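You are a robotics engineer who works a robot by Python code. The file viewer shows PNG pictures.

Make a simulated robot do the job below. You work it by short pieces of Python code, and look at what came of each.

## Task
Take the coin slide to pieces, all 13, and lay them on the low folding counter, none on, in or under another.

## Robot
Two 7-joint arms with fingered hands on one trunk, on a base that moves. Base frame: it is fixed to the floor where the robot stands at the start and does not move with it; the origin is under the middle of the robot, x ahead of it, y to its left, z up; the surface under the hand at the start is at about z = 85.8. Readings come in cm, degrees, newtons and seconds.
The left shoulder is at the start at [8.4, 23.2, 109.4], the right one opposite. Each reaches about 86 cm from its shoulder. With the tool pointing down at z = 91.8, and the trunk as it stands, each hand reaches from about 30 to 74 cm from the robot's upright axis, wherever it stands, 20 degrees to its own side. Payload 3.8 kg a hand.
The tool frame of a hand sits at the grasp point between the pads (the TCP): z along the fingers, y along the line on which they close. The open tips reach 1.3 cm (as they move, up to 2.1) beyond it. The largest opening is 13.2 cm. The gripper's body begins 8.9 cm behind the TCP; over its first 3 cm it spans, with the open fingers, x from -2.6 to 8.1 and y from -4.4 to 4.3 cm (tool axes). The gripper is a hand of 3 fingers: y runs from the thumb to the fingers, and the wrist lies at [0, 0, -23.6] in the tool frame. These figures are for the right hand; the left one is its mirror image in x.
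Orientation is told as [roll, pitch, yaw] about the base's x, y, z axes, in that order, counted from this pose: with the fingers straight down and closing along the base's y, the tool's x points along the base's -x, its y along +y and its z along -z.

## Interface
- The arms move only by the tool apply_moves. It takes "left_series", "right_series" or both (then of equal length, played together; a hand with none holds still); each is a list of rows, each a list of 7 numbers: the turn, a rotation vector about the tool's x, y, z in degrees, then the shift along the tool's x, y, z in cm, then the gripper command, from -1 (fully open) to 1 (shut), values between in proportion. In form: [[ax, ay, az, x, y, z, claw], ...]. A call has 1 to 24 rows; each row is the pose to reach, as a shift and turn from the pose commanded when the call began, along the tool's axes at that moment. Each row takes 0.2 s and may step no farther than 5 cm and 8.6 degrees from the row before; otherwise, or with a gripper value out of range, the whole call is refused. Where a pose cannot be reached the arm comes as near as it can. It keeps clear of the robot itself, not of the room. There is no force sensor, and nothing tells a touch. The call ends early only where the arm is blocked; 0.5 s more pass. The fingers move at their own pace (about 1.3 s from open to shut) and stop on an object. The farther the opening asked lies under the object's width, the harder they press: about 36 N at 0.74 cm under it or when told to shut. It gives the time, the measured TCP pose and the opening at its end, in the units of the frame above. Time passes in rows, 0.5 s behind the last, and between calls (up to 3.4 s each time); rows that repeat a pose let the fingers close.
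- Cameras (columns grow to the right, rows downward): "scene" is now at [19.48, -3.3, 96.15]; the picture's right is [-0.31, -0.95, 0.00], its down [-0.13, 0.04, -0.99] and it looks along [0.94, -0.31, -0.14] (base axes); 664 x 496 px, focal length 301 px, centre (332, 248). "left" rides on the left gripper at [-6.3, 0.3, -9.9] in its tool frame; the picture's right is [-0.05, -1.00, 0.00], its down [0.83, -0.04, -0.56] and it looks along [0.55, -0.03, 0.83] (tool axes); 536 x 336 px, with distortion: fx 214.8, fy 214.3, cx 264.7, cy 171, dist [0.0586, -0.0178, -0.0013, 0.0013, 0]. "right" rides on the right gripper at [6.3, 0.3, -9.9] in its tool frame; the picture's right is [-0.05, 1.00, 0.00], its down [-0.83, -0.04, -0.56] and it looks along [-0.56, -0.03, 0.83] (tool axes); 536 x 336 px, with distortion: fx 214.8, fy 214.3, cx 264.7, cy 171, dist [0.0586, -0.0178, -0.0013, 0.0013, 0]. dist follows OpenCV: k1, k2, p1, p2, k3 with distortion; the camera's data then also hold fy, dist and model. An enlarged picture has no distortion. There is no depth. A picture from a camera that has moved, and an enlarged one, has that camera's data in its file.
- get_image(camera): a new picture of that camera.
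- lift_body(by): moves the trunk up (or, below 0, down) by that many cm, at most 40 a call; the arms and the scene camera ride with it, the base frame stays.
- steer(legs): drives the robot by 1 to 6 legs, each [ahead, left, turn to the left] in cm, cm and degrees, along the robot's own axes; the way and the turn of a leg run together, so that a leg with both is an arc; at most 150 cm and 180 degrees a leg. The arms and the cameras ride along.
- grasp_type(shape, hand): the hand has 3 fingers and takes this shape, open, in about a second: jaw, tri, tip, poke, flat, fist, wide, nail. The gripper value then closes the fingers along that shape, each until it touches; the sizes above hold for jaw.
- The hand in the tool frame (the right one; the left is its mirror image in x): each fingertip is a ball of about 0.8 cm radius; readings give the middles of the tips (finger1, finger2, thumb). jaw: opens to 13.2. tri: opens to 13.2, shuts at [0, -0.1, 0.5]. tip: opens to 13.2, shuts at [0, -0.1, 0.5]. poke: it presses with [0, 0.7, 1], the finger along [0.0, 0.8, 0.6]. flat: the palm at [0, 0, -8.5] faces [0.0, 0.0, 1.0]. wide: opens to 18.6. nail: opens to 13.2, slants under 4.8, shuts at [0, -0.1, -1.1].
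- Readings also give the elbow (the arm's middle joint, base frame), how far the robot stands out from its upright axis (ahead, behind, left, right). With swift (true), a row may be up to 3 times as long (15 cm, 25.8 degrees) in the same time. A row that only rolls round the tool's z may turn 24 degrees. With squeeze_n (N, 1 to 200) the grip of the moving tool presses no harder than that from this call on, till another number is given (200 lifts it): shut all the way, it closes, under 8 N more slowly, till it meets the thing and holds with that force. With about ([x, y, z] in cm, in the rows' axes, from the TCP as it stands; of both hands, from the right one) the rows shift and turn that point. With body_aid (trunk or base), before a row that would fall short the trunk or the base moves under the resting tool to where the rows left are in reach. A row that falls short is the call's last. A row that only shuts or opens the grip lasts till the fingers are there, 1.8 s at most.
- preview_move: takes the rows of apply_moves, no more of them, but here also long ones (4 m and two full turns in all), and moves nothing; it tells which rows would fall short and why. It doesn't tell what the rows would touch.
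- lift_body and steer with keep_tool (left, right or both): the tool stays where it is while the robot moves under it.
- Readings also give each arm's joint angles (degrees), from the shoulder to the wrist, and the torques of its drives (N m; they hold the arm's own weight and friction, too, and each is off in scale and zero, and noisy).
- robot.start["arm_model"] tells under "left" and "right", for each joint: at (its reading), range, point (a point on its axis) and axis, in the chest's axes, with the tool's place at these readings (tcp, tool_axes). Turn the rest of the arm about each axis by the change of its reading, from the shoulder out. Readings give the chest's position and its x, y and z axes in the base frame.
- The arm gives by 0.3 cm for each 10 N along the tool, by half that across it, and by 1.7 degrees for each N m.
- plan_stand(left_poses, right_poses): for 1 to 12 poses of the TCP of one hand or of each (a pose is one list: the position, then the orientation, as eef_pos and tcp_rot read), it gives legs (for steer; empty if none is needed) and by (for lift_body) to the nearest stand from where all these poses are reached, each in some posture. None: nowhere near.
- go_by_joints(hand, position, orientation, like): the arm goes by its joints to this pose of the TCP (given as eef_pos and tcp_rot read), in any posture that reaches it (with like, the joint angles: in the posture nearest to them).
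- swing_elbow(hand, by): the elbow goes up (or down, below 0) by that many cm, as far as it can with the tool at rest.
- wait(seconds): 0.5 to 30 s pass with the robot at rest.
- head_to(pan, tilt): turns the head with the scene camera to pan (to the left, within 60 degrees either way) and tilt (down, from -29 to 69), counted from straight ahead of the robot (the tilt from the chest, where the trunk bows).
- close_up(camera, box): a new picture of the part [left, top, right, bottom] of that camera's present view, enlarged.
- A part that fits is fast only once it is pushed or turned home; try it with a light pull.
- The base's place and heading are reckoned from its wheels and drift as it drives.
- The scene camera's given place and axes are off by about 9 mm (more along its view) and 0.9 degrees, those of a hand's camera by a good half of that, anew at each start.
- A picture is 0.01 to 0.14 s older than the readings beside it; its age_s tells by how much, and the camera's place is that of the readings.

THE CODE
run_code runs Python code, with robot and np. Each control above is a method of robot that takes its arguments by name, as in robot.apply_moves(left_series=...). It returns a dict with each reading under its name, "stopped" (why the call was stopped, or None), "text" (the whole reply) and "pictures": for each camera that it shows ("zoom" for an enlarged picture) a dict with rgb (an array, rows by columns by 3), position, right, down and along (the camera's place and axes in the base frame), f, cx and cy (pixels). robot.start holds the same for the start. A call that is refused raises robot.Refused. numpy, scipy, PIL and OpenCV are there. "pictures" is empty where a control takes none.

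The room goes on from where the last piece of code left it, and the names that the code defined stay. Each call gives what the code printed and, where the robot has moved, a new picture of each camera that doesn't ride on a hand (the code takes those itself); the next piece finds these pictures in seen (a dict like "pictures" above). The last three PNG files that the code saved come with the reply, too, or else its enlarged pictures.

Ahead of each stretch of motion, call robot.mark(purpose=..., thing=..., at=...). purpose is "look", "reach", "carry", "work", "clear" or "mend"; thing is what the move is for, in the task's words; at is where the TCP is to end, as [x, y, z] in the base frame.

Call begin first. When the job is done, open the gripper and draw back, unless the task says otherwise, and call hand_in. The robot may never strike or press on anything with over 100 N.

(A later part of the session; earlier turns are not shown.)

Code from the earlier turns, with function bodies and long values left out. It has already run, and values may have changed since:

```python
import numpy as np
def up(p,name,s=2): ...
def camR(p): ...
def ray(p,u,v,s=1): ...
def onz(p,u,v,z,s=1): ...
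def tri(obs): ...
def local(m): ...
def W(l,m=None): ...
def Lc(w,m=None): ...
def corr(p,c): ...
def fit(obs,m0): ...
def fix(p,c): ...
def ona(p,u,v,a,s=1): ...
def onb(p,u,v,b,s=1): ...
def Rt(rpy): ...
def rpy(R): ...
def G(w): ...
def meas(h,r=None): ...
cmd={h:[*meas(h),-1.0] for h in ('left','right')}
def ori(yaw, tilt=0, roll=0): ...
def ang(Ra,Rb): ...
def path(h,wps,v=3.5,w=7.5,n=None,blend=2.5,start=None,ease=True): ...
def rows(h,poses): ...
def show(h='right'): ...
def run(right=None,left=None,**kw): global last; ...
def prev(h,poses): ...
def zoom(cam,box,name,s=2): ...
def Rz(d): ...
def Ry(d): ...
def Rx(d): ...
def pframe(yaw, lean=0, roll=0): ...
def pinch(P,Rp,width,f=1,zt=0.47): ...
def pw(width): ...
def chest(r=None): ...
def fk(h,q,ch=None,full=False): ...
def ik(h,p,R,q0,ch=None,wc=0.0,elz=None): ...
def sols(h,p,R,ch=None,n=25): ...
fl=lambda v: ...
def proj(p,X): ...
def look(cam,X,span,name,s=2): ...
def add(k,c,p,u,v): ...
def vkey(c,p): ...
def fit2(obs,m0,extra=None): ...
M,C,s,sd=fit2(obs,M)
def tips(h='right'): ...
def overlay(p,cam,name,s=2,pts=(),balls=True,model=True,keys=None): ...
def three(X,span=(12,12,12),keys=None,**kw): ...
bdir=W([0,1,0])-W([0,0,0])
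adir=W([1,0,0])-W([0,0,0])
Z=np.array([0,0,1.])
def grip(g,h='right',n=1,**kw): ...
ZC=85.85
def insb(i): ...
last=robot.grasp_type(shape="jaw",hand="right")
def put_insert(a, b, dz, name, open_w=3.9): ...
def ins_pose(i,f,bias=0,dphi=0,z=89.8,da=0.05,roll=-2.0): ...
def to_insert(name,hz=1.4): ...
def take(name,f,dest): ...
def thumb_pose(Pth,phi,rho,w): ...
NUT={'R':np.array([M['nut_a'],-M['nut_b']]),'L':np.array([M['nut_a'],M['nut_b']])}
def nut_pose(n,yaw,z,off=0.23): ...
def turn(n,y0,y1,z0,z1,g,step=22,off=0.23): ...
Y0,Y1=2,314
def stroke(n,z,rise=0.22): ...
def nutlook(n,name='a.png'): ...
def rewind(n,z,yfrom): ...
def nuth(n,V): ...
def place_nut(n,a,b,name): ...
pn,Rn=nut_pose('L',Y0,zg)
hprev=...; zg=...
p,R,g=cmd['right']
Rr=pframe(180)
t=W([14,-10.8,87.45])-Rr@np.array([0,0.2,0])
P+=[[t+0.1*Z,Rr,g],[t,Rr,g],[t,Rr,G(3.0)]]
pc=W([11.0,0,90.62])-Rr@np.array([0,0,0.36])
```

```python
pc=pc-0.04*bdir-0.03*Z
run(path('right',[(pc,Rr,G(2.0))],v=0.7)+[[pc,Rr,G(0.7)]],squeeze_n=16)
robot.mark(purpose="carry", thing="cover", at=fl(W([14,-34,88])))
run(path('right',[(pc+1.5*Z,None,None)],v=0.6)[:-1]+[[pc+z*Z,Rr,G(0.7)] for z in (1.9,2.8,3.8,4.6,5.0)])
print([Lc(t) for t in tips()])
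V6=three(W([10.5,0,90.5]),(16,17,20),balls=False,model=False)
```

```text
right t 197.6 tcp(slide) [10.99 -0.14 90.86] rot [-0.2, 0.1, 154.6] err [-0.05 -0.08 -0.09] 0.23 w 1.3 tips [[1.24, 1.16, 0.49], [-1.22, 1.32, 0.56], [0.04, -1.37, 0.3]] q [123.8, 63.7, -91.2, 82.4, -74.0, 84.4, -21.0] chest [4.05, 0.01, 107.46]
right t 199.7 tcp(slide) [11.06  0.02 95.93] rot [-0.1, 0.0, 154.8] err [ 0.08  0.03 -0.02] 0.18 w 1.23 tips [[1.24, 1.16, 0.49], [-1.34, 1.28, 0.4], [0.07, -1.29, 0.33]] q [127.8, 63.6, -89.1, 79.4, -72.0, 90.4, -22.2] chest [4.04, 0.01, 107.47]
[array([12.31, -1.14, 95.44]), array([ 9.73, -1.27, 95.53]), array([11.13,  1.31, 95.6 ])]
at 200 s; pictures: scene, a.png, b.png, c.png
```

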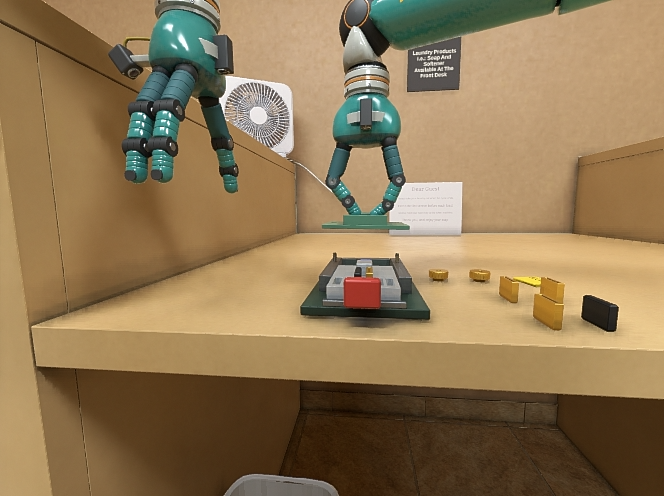

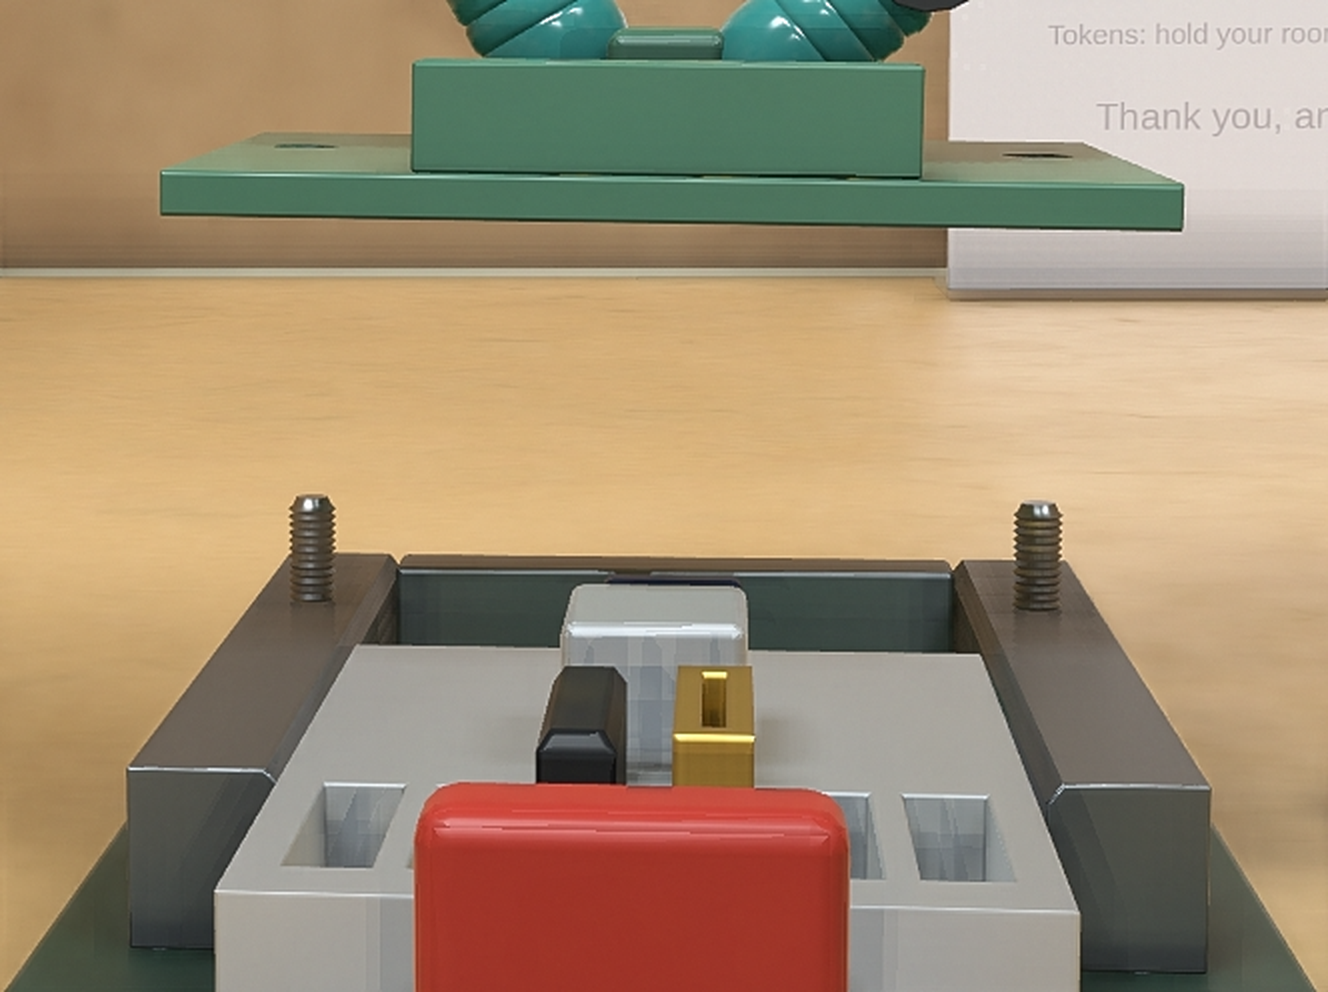

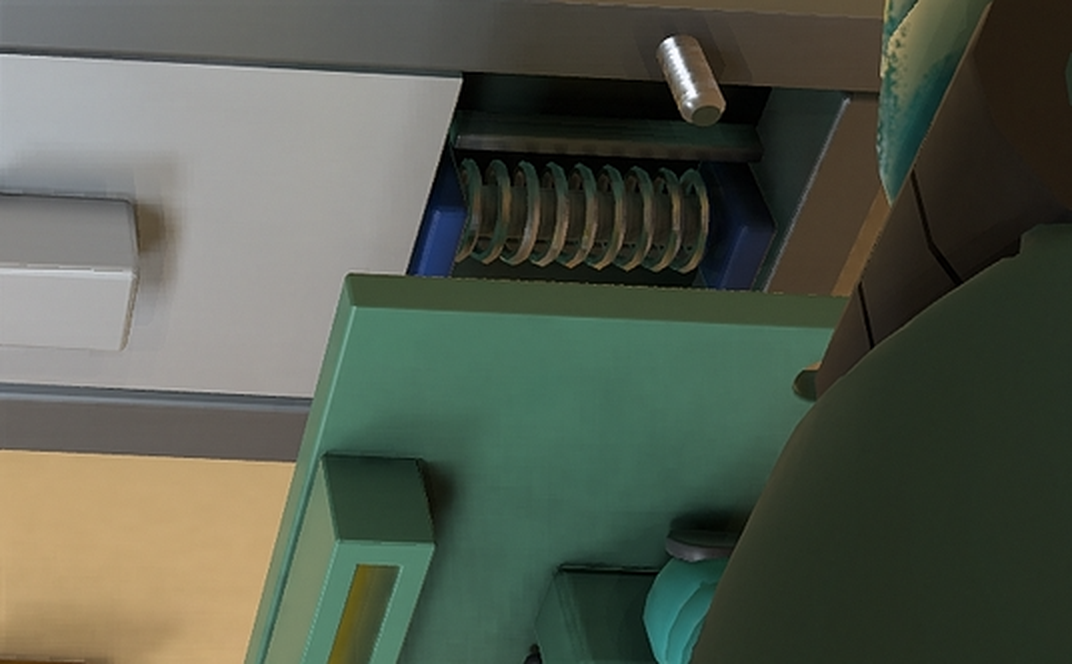

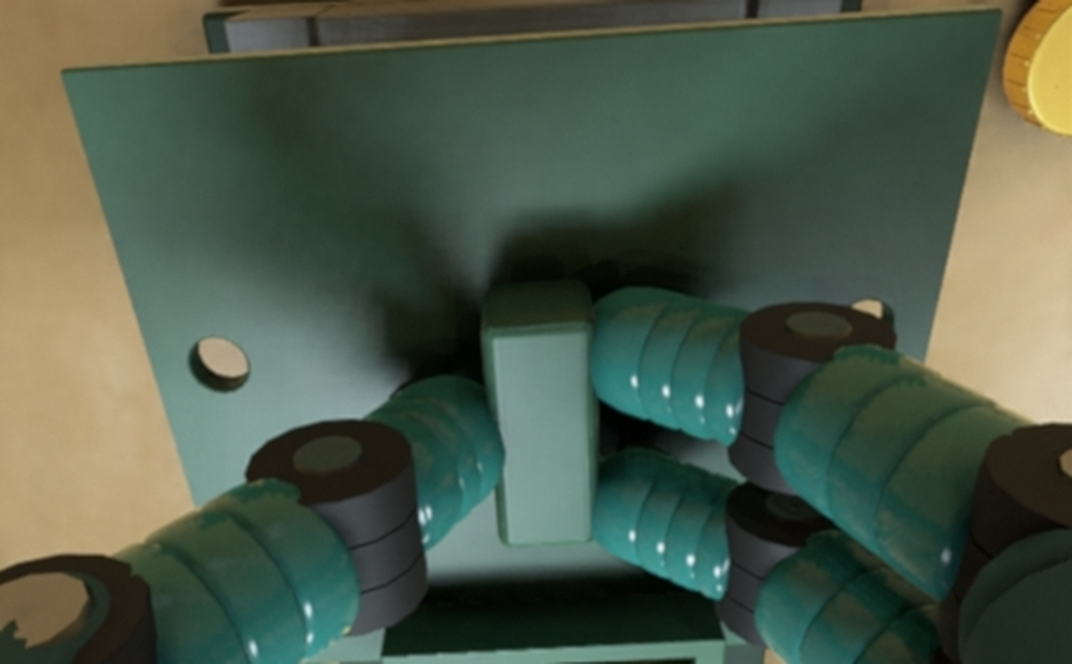

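```python
p,R,g=cmd['right']
zc_t=pc[2]-(89.0-ZC)-0.03
tc=W([23.3,-20,zc_t])
robot.mark(purpose="carry", thing="cover", at=fl(tc))
P=path('right',[(W([19,-14,95.3]),None,None),(tc+2.5*Z,None,None),(tc+0.5*Z,None,None)],v=3,blend=3)
P+=[[tc+0.2*Z,R,g],[tc,R,g],[tc,R,G(2.4)]]
pv=robot.preview_move(right_series=rows('right',P));print(pv['text'],zc_t)
if 'every row' in pv['text']:
    run(P)
    Va=look('scene',W([23,-20,87]),16,'a.png')
    Vl=look('left',W([11,0,88]),10,'b.png')
    Vs=look('scene',W([11,0,88.5]),9,'c.png')
```

```text
every row is in reach
right fingertips at the last pose, as now bent (base frame): [[62.2, -46.0, 87.3], [60.0, -45.1, 87.4], [62.2, -43.2, 87.5]] 87.77
right t 203.7 tcp(slide) [ 23.24 -19.95  87.83] rot [0.2, 0.0, 154.8] err [-0.04  0.07  0.06] 0.25 w 2.43 tips [[1.14, 2.02, 0.57], [-1.17, 1.91, 0.39], [-0.02, -2.03, 0.37]] q [113.9, 75.0, -91.0, 59.2, -74.5, 84.9, -56.7] chest [4.17, -0.02, 107.28]
at 204 s; pictures: scene, a.png, b.png, c.png
```

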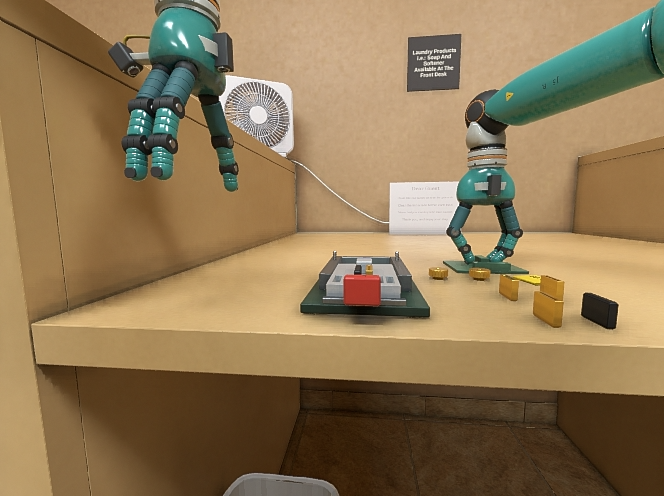

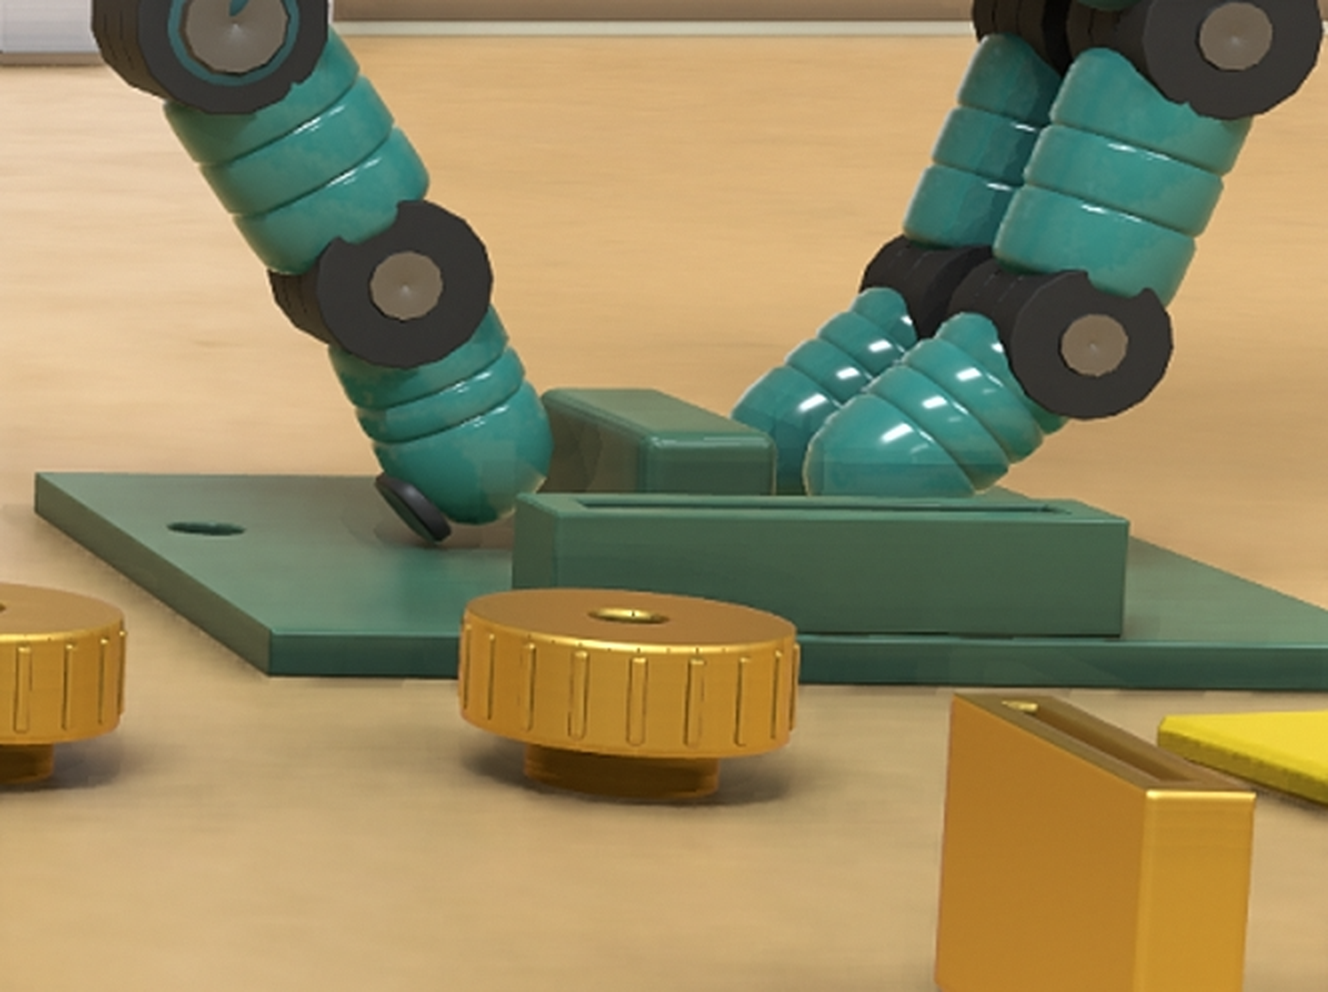

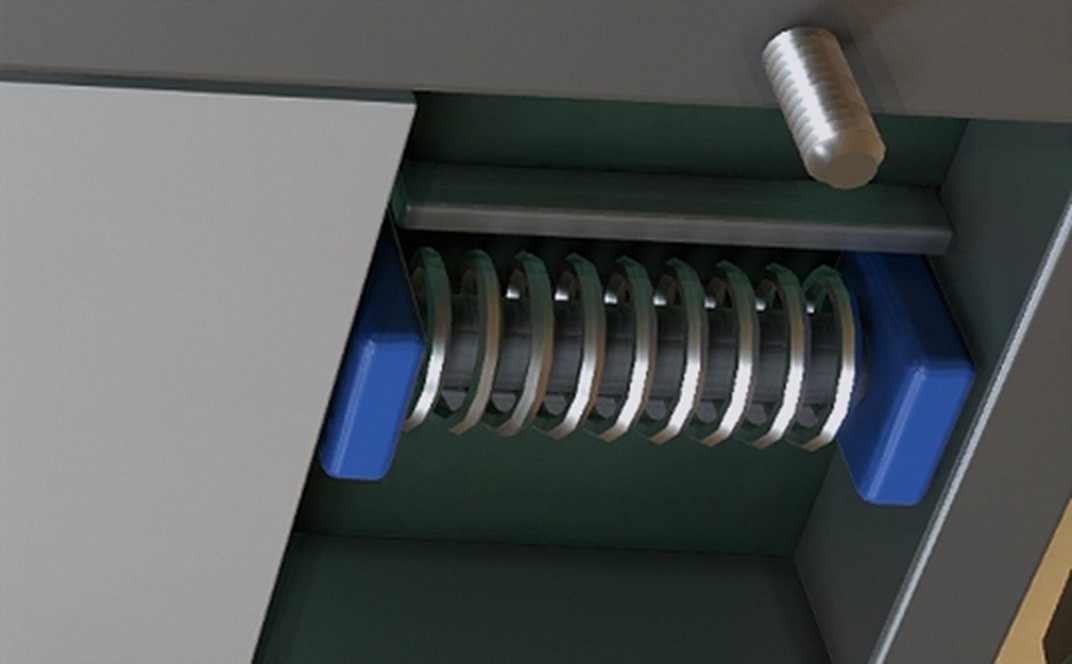

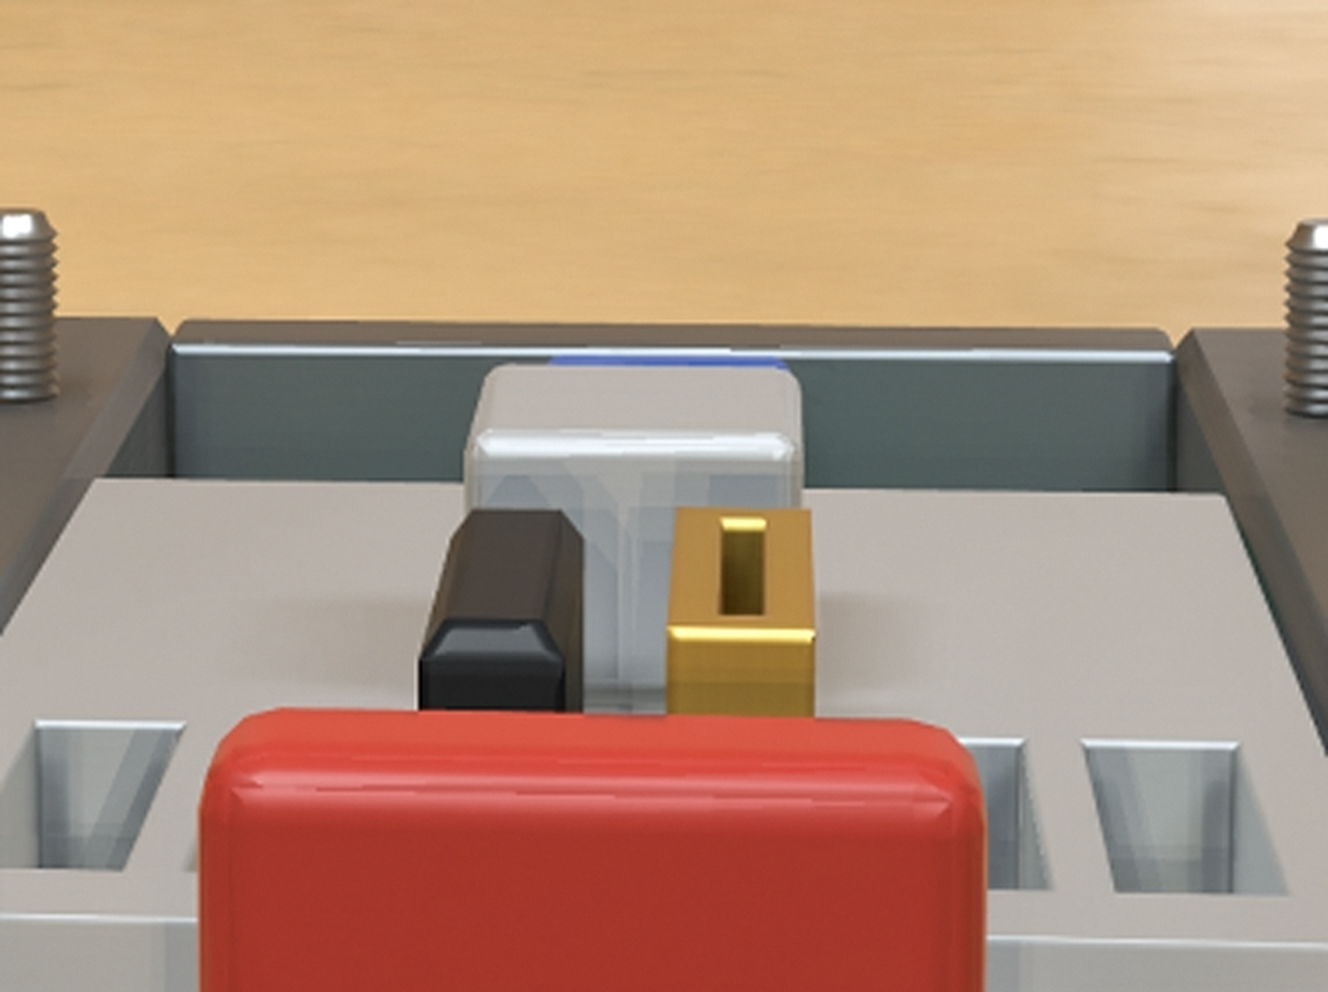

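```python
ql=fix(Vl,C['L'])
for nm,u,v,z in [('slider rear L',415,104,88.91),('slider rear R',255,660,88.91),('wall top',1040,270,88.9),('rail floor R',295,533,87.03),('wall floor R',793,557,87.03),('cap1 top',362,340,88.72),('cap1 top',424,343,88.72),('cap1 top R',325,474,88.72),('cap2 top',912,365,88.72),('cap2 top',972,372,88.72),('cap2 top R',920,503,88.72),('rib base',405,163,87.03),('rib base',940,187,87.03)]:
    print(nm,Lc(onz(ql,u,v,z,2)))
print('rib top',onb(ql,405,205,1.3,2),onb(ql,405,228,1.0,2),'coil',onb(ql,575,253,0.45,2),onb(ql,555,438,-0.45,2))
Rs=pframe(180,0,-3)
ps=W([11.8,0.0,88.35])-Rs@np.array([0,-0.04,0.35])
robot.mark(purpose="reach", thing="spring", at=fl(ps))
p,R,g=cmd['right']
run(path('right',[(p+3.2*Z,None,G(2.4)),(W([16,-8,93.6]),None,G(2.2)),(ps+4.6*Z,Rs,G(2.0)),(ps+2.2*Z,Rs,G(2.0))],v=3,blend=2))
print([Lc(t) for t in tips()])
V6=three(W([11.8,0,89.3]),(11,11,11))
```

```text
slider rear L [ 8.93  3.55 88.91]
slider rear R [ 8.93 -3.4  88.91]
wall top [14.48  2.   88.9 ]
rail floor R [ 9.75 -3.91 87.03]
wall floor R [14.58 -3.94 87.03]
cap1 top [ 9.13  0.61 88.72]
cap1 top [ 9.66  0.61 88.72]
cap1 top R [ 9.15 -1.09 88.72]
cap2 top [13.87  0.61 88.72]
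cap2 top [14.4   0.56 88.72]
cap2 top R [14.44 -1.12 88.72]
rib base [ 9.78  1.04 87.03]
rib base [14.55  1.05 87.03]
rib top [ 9.56  1.3  87.8 ] [ 9.62  1.   87.78] coil [11.32  0.45 87.44] [11.02 -0.45 88.76]
right t 206.6 tcp(slide) [11.93  0.08 90.97] rot [2.7, 0.0, 154.9] err [0.16 0.03 0.07] 0.39 w 2.08 tips [[1.23, 1.68, 0.5], [-1.27, 1.74, 0.44], [0.09, -1.95, 0.38]] q [123.4, 60.7, -90.5, 77.9, -75.2, 87.9, -22.3] chest [4.14, 0.12, 107.47]
[array([13.17, -1.62, 90.55]), array([10.67, -1.69, 90.61]), array([12.01,  2.01, 90.5 ])]
at 207 s; pictures: scene, a.png, b.png, c.png
```

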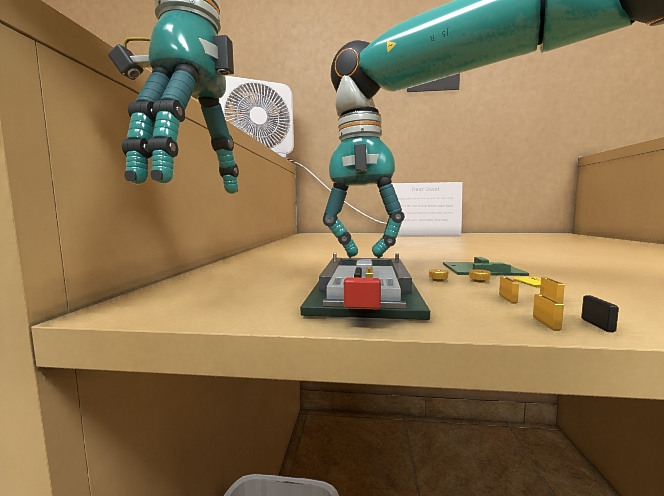

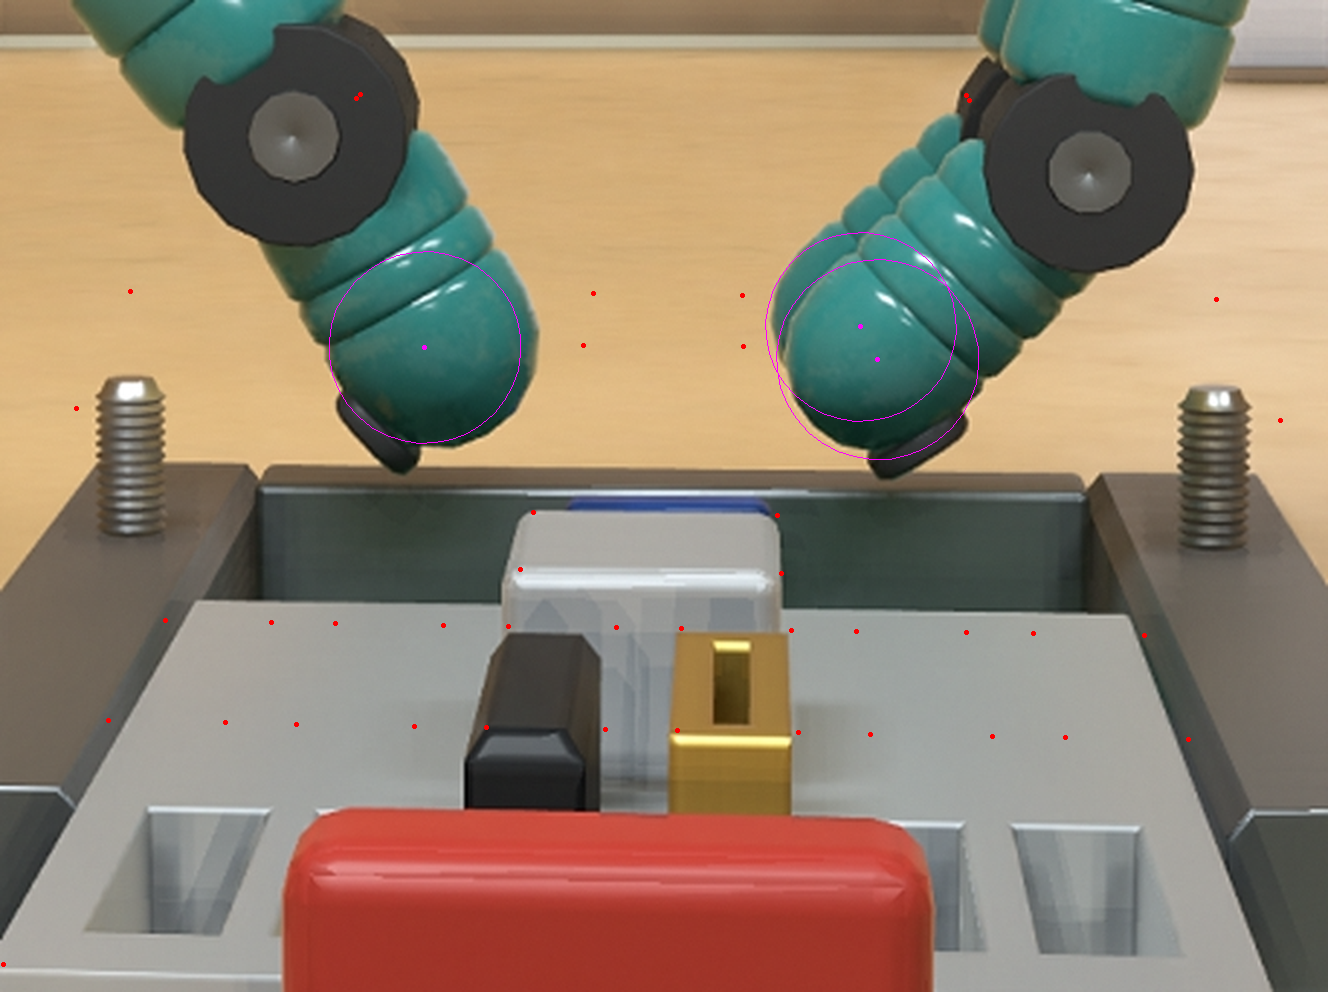

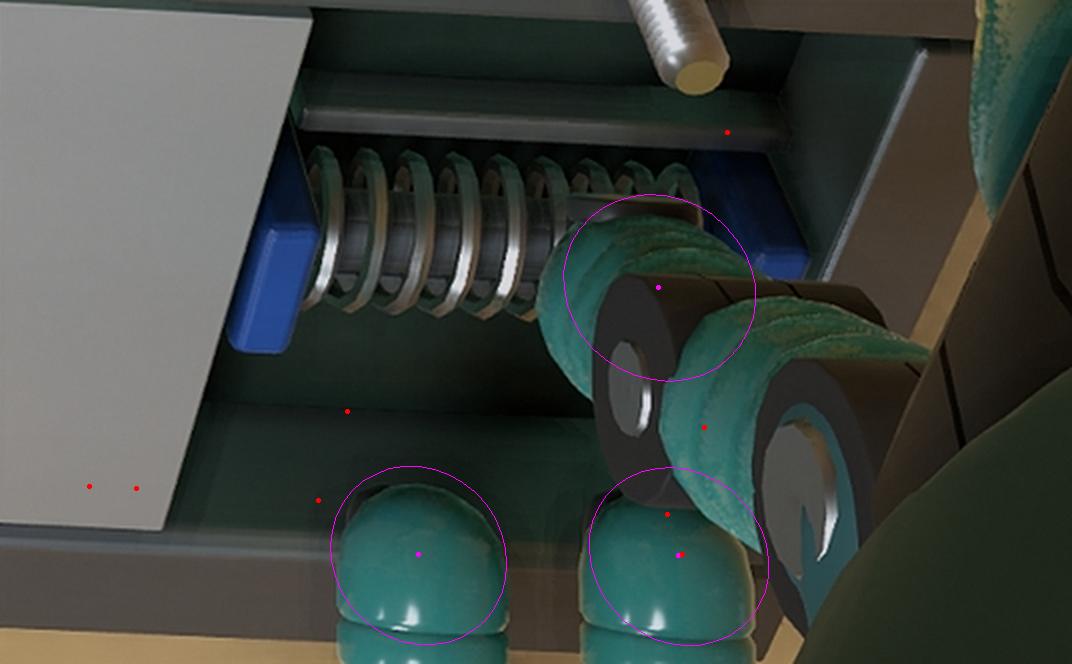

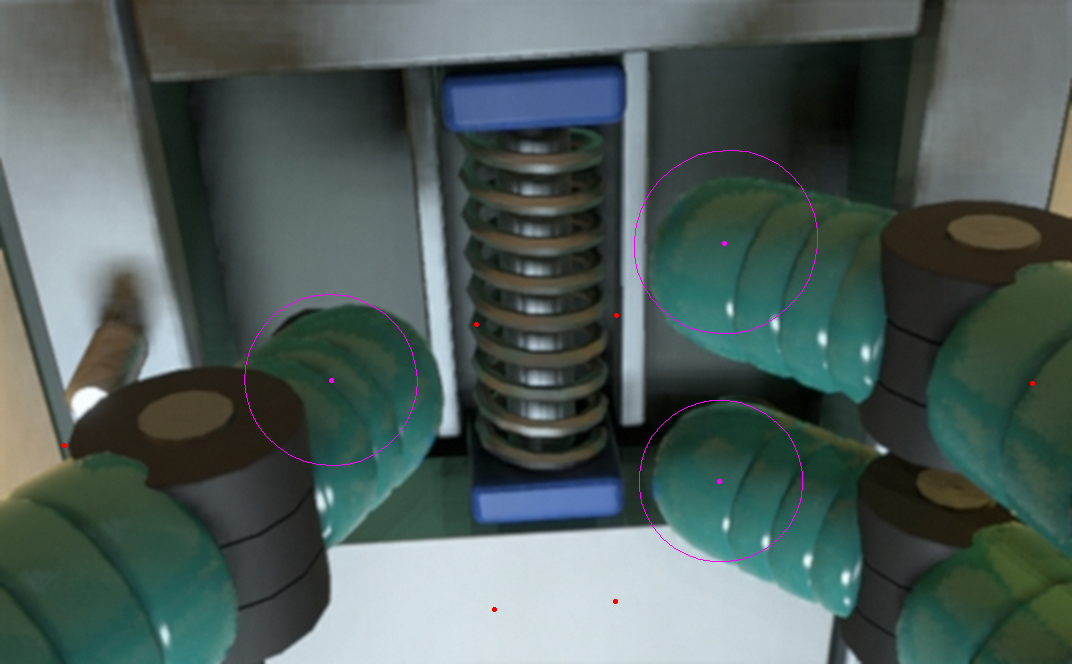

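```python
ps2=ps+0.02*bdir-0.03*Z-0.03*adir
run(path('right',[(ps2,Rs,G(1.9))],v=0.7)+[[ps2,Rs,G(0.7)]],squeeze_n=8)
print([Lc(t) for t in tips()])
robot.mark(purpose="carry", thing="spring", at=fl(W([1.5,-11.3,87.6])))
run(path('right',[(ps2+3.8*Z,None,None)],v=0.8))
print([Lc(t) for t in tips()])
V6=three(W([11.8,0,91]),(11,12,11),model=False)
```

```text
right t 209.2 tcp(slide) [11.8  -0.01 88.79] rot [3.1, 0.2, 154.8] err [ 0.03 -0.02  0.12] 0.27 w 1.2 tips [[1.25, 1.44, 0.48], [-1.17, 1.39, 0.53], [0.0, -1.32, 0.34]] q [122.5, 60.2, -92.7, 78.8, -75.5, 85.2, -21.7] chest [4.11, 0.1, 107.46]
[array([13.06, -1.47, 88.39]), array([10.64, -1.43, 88.33]), array([11.8 ,  1.29, 88.38])]
right t 210.9 tcp(slide) [11.71 -0.15 92.45] rot [3.1, 0.1, 154.8] err [-0.12 -0.11 -0.02] 0.21 w 1.17 tips [[1.2, 1.28, 0.53], [-1.19, 1.36, 0.47], [-0.05, -1.33, 0.49]] q [125.4, 60.6, -91.2, 77.3, -74.1, 89.3, -22.6] chest [4.14, 0.11, 107.46]
[array([12.91, -1.46, 91.99]), array([10.52, -1.54, 92.05]), array([11.65,  1.15, 91.89])]
at 211 s; pictures: scene, a.png, b.png, c.png
```

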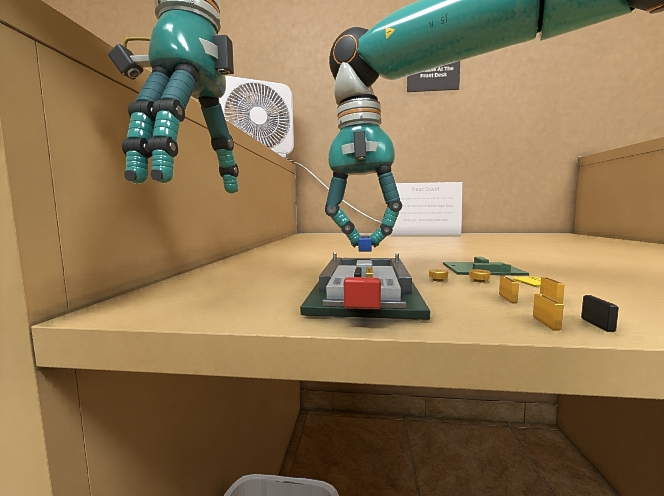

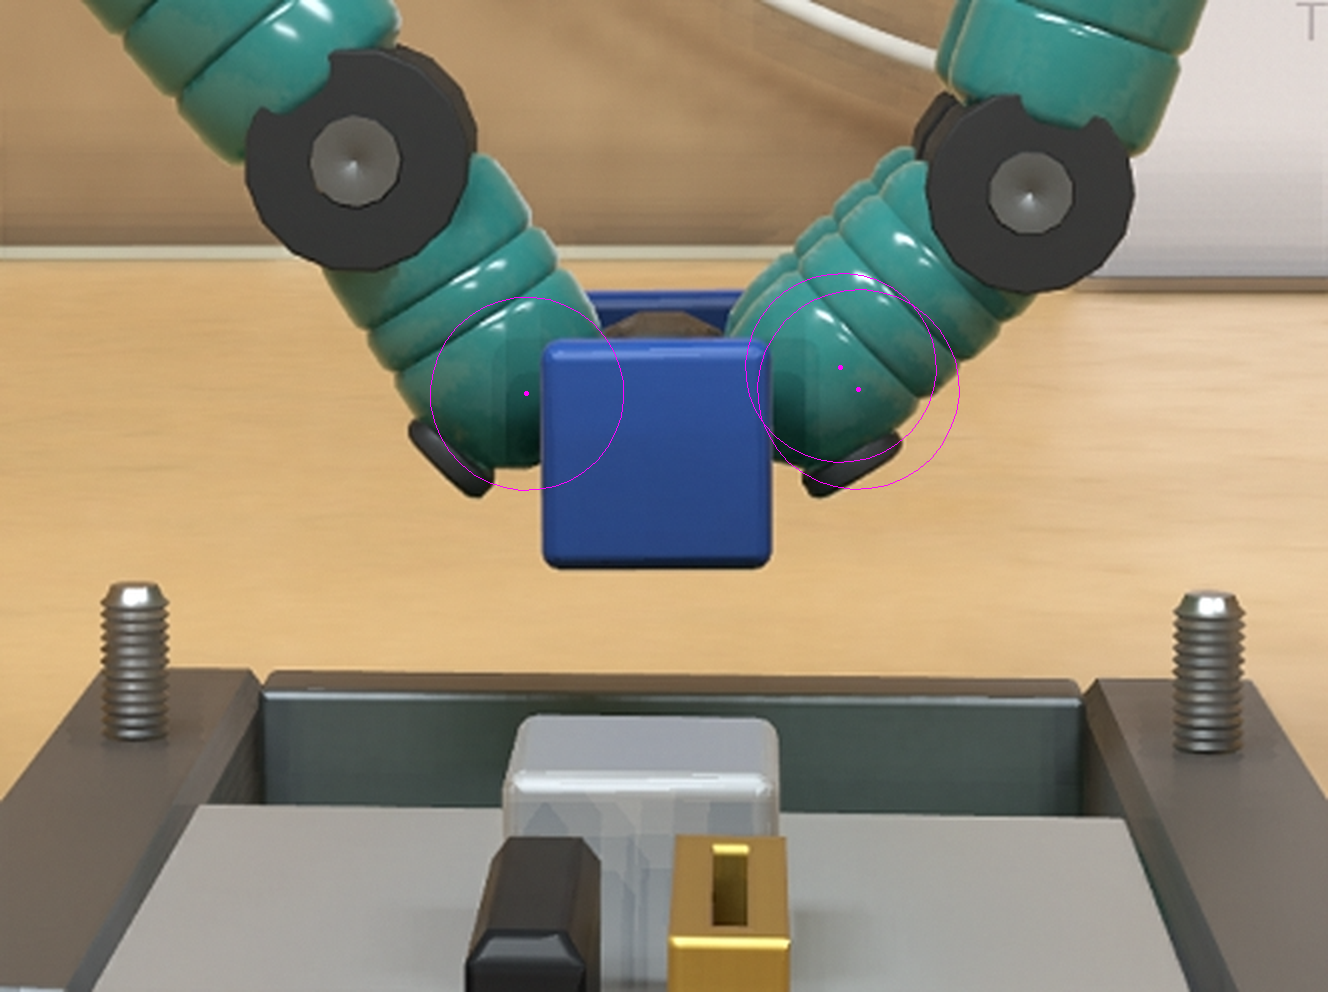

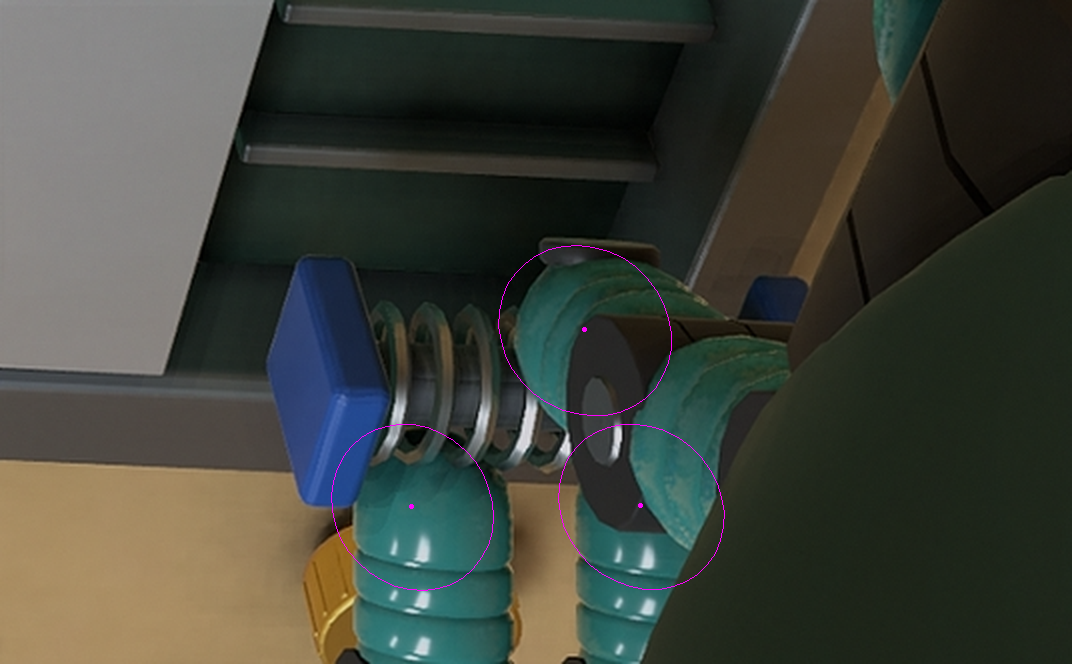

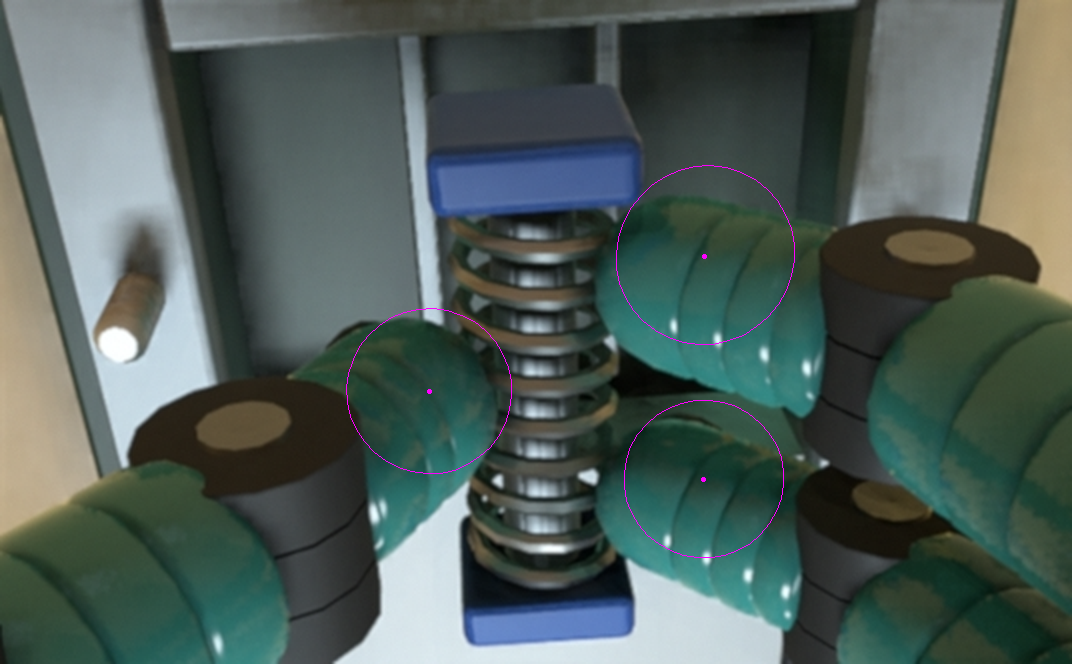

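```python
p,R,g=cmd['right']
ts=W([1.3,-10.8,87.5])
P=path('right',[(W([8.5,-4.5,93.8]),None,None),(ts+3.8*Z,None,None),(ts+0.5*Z,None,None)],v=2.5,blend=2)
P+=[[ts+0.2*Z,R,g],[ts,R,g],[ts,R,G(2.3)]]
run(P)
Va=look('scene',W([1.3,-11,87]),12,'a.png')
SL=11.5
def sl_pose(P,yaw,alpha): return pinch(W(P),pframe(90+yaw,-alpha),SL,f=-1)
PS=[3.2+0.1,-2.5,88.42]
pg,Rg=sl_pose(PS,0,-10)
seq=[(ts+5*Z,R,0),(pg+4*Z,Rg,0),(pg,Rg,0),(pg+5*Z,Rg,0),(*sl_pose([8,-20,97],45,25),0),(*sl_pose([13,-37,94],90,85),0),(*sl_pose([12.5,-37,92],90,88),0),(*sl_pose([9,-37,90],90,76),0),(*sl_pose([7,-37,87.9],90,68),0),(*sl_pose([7,-37,91],90,68),0),(*sl_pose([14,-37,93],90,-25),0),(*sl_pose([20,-37,87.2],90,-8),0)]
prev('right',seq)
q=np.array(last['right_joint angles'])
for p_,R_,_ in seq:
    q,e,el=ik('right',p_,R_,q);print(q.round(),round(e,2),Lc(el))
```

```text
right t 214.5 tcp(slide) [  1.33 -10.77  87.47] rot [3.2, 0.2, 154.8] err [ 0.04  0.02 -0.03] 0.32 w 2.36 tips [[1.24, 1.93, 0.5], [-1.12, 1.89, 0.49], [-0.02, -1.99, 0.41]] q [120.3, 84.0, -92.0, 116.7, -79.4, 81.4, -8.0] chest [4.19, -0.07, 107.52]
right hand would fall short: row 6, 7, 8, 9, 10, 11 (row 6: joint 3, 4, 5 at its end (1 is at the shoulder); short by 5.7 cm and 25.0 degrees; another posture of the arm reaches the last pose; with body_aid the robot looks for a place from which the rows are in reach)
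right fingertips at the last pose, as now bent (base frame): [[52.4, -60.8, 86.9], [50.1, -59.9, 87.2], [52.6, -56.7, 87.2]]
[125.  85. -89. 116. -74.  87.  -9.] 0.0 [ -6.24 -38.43 118.16]
[128.  81. -93. 109. -71.  74.  73.] 0.0 [ -5.14 -35.84 118.66]
[124.  80. -95. 110. -75.  69.  74.] 0.0 [ -4.61 -35.62 117.33]
[128.  81. -92. 109. -70.  75.  73.] 0.0 [ -5.26 -35.86 118.97]
[135.  92. -97. 117. -92.  99.  24.] 0.0 [ -8.77 -41.35 119.9 ]
[ 145.  147. -127.  134. -164.   44.  -22.] 7.44 [-31.64 -55.71 106.44]
[ 145.  147. -129.  133. -164.   42.  -22.] 9.75 [-31.58 -55.69 106.25]
[ 136.  147. -127.  140. -164.   46.  -17.] 6.49 [-33.03 -55.89 108.7 ]
[ 131.  147. -128.  142. -164.   47.  -15.] 4.6 [-33.66 -55.89 109.89]
[ 126.  147. -121.  144. -164.   47.  -12.] 3.38 [-34.11 -55.79 111.55]
[111.  84. -90.  43. -69. 115. -86.] 0.01 [ -5.12 -38.58 113.79]
[105.  86. -88.  49. -71.  93. -84.] 0.0 [ -5.74 -40.06 112.7 ]
at 215 s; pictures: scene, a.png
```

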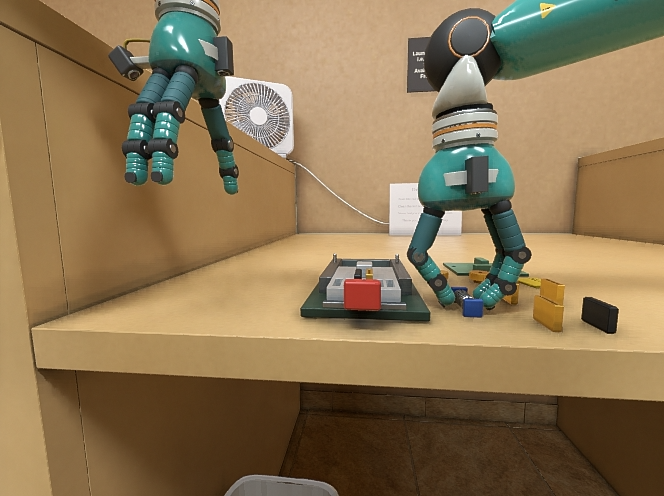

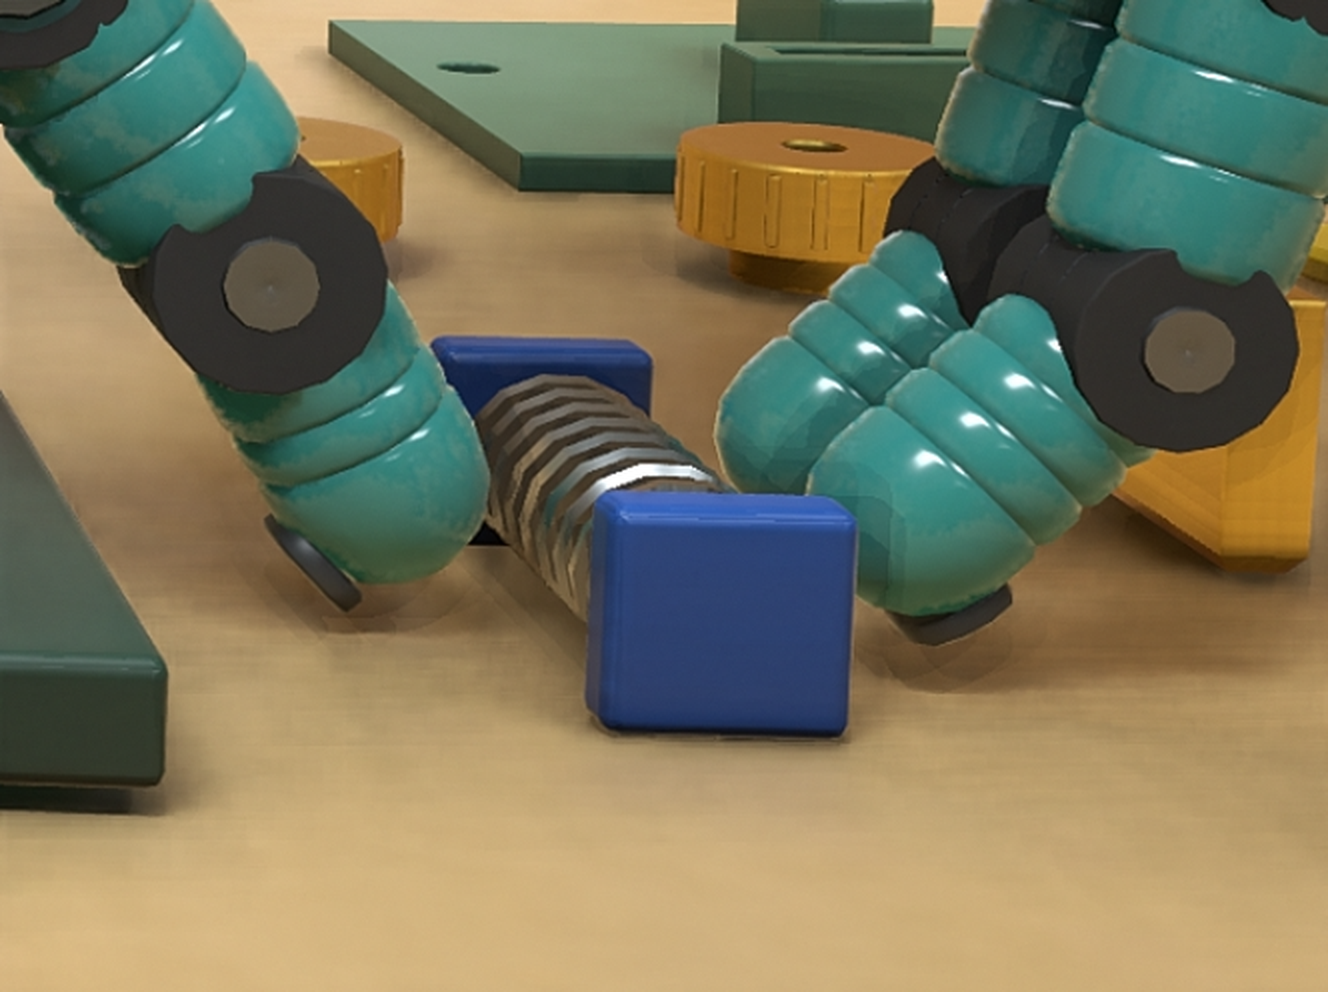

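```python
import re
def flipseq(yaw,a,b,amax=88):
    d=np.array([-np.sin(np.radians(yaw)),np.cos(np.radians(yaw))])  # direction the slider falls
    P=lambda s,z:[a+d[0]*s,b+d[1]*s,z]
    return [(ts+5*Z,cmd['right'][1],0),(pg+4*Z,Rg,0),(pg,Rg,0),(pg+5*Z,Rg,0),(*sl_pose([(a+3)/2,(b-2.5)/2,97],yaw/2,20),0),(*sl_pose(P(0,96),yaw,55),0),(*sl_pose(P(0,94),yaw,75),0),(*sl_pose(P(0,92),yaw,amax),0),(*sl_pose(P(4,90),yaw,76),0),(*sl_pose(P(6,87.9),yaw,68),0),(*sl_pose(P(6,91),yaw,68),0),(*sl_pose(P(2,93),yaw,30),0),(*sl_pose(P(-1,93),yaw,-25),0),(*sl_pose(P(-7,87.2),yaw,-8),0)]
def pvtxt(seq):
    t=robot.preview_move(right_series=rows('right',seq))['text'];return t.split('\n')[0][:170]
for yaw in (0,30,60,90,120,150):
    for a,b in ((6,-40),(14,-42),(22,-40),(10,-52)):
        try: print(yaw,a,b,pvtxt(flipseq(yaw,a,b)))
        except robot.Refused as e: print(yaw,a,b,'refused',e)
```

```text
0 6 -40 right hand would fall short: row 8 (row 8: joint 3, 6 at its end (1 is at the shoulder); short by 1.9 cm and 13.0 degrees; another posture of the arm reaches the last pos
0 14 -42 every row is in reach
0 22 -40 every row is in reach
0 10 -52 every row is in reach
30 6 -40 right hand would fall short: row 7, 8, 9 (row 7: joint 3, 6 at its end (1 is at the shoulder); short by 1.0 cm and 11.0 degrees; another posture of the arm reaches the la
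30 14 -42 every row is in reach
30 22 -40 right hand would fall short: row 13, 14 (row 13: the arm is stretched; short by 0.9 cm and 14.0 degrees; no clear posture reaches the last pose from here; it does with th
30 10 -52 every row is in reach
60 6 -40 right hand would fall short: row 6, 7, 8, 9, 10, 11, 12 (row 6: joint 1, 4 at its end (1 is at the shoulder); short by 1.5 cm and 4.0 degrees; another posture of the arm 
60 14 -42 every row is in reach
60 22 -40 right hand would fall short: row 8, 9, 13, 14 (row 8: joint 5 at its end (1 is at the shoulder); short by 2.2 cm and 15.0 degrees; no clear posture reaches the last pose 
60 10 -52 right hand would fall short: row 7, 8, 9, 10, 11, 13, 14 (row 7: joint 2, 5 at its end (1 is at the shoulder); short by 1.0 cm and 8.0 degrees; no clear posture reaches t
90 6 -40 right hand would fall short: row 6, 7, 8, 9, 10, 11, 12 (row 6: joint 2, 4 at its end (1 is at the shoulder); short by 2.6 cm and 8.0 degrees; another posture of the arm 
90 14 -42 right hand would fall short: row 7, 8, 9, 10, 11, 12 (row 7: joint 2, 5 at its end (1 is at the shoulder); short by 0.7 cm and 7.0 degrees; another posture of the arm rea
90 22 -40 right hand would fall short: row 8, 9, 10, 11, 13, 14 (row 8: joint 2, 5 at its end (1 is at the shoulder); short by 2.4 cm and 15.0 degrees; no clear posture reaches the
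90 10 -52 right hand would fall short: row 6, 7, 8, 9, 10, 11, 12 (row 6: joint 2 at its end (1 is at the shoulder); short by 6.6 cm and 15.0 degrees; another posture of the arm re
120 6 -40 right hand would fall short: row 6, 7, 8, 9, 10, 11, 12 (row 6: joint 2 at its end (1 is at the shoulder); short by 6.1 cm and 22.0 degrees; another posture of the arm re
120 14 -42 right hand would fall short: row 7, 8, 9, 10, 11, 12 (row 7: joint 2, 7 at its end (1 is at the shoulder); short by 0.6 cm and 6.0 degrees; another posture of the arm rea
120 22 -40 right hand would fall short: row 8, 9, 13, 14 (row 8: joint 2, 7 at its end (1 is at the shoulder); short by 1.4 cm and 9.0 degrees; no clear posture reaches the last pos
120 10 -52 right hand would fall short: row 6, 7, 8, 9, 10, 11, 12 (row 6: joint 2 at its end (1 is at the shoulder); short by 9.8 cm and 27.0 degrees; another posture of the arm re
150 6 -40 right hand would fall short: row 7, 8, 9, 10, 11, 12 (row 7: joint 2, 7 at its end (1 is at the shoulder); short by 1.7 cm and 17.0 degrees; another posture of the arm re
150 14 -42 right hand would fall short: row 7, 8, 9, 10, 11 (row 7: joint 1, 2, 7 at its end (1 is at the shoulder); short by 0.5 cm and 5.0 degrees; another posture of the arm reac
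150 22 -40 right hand would fall short: row 6, 7, 8, 9, 10, 11, 12 (row 6: joint 3, 7 at its end (1 is at the shoulder); short by 0.6 cm and 2.0 degrees; another posture of the arm 
150 10 -52 right hand would fall short: row 7, 8, 9, 10, 11, 12 (row 7: joint 1, 7 at its end (1 is at the shoulder); short by 1.7 cm and 17.0 degrees; another posture of the arm re
at 215 s; pictures: scene
```

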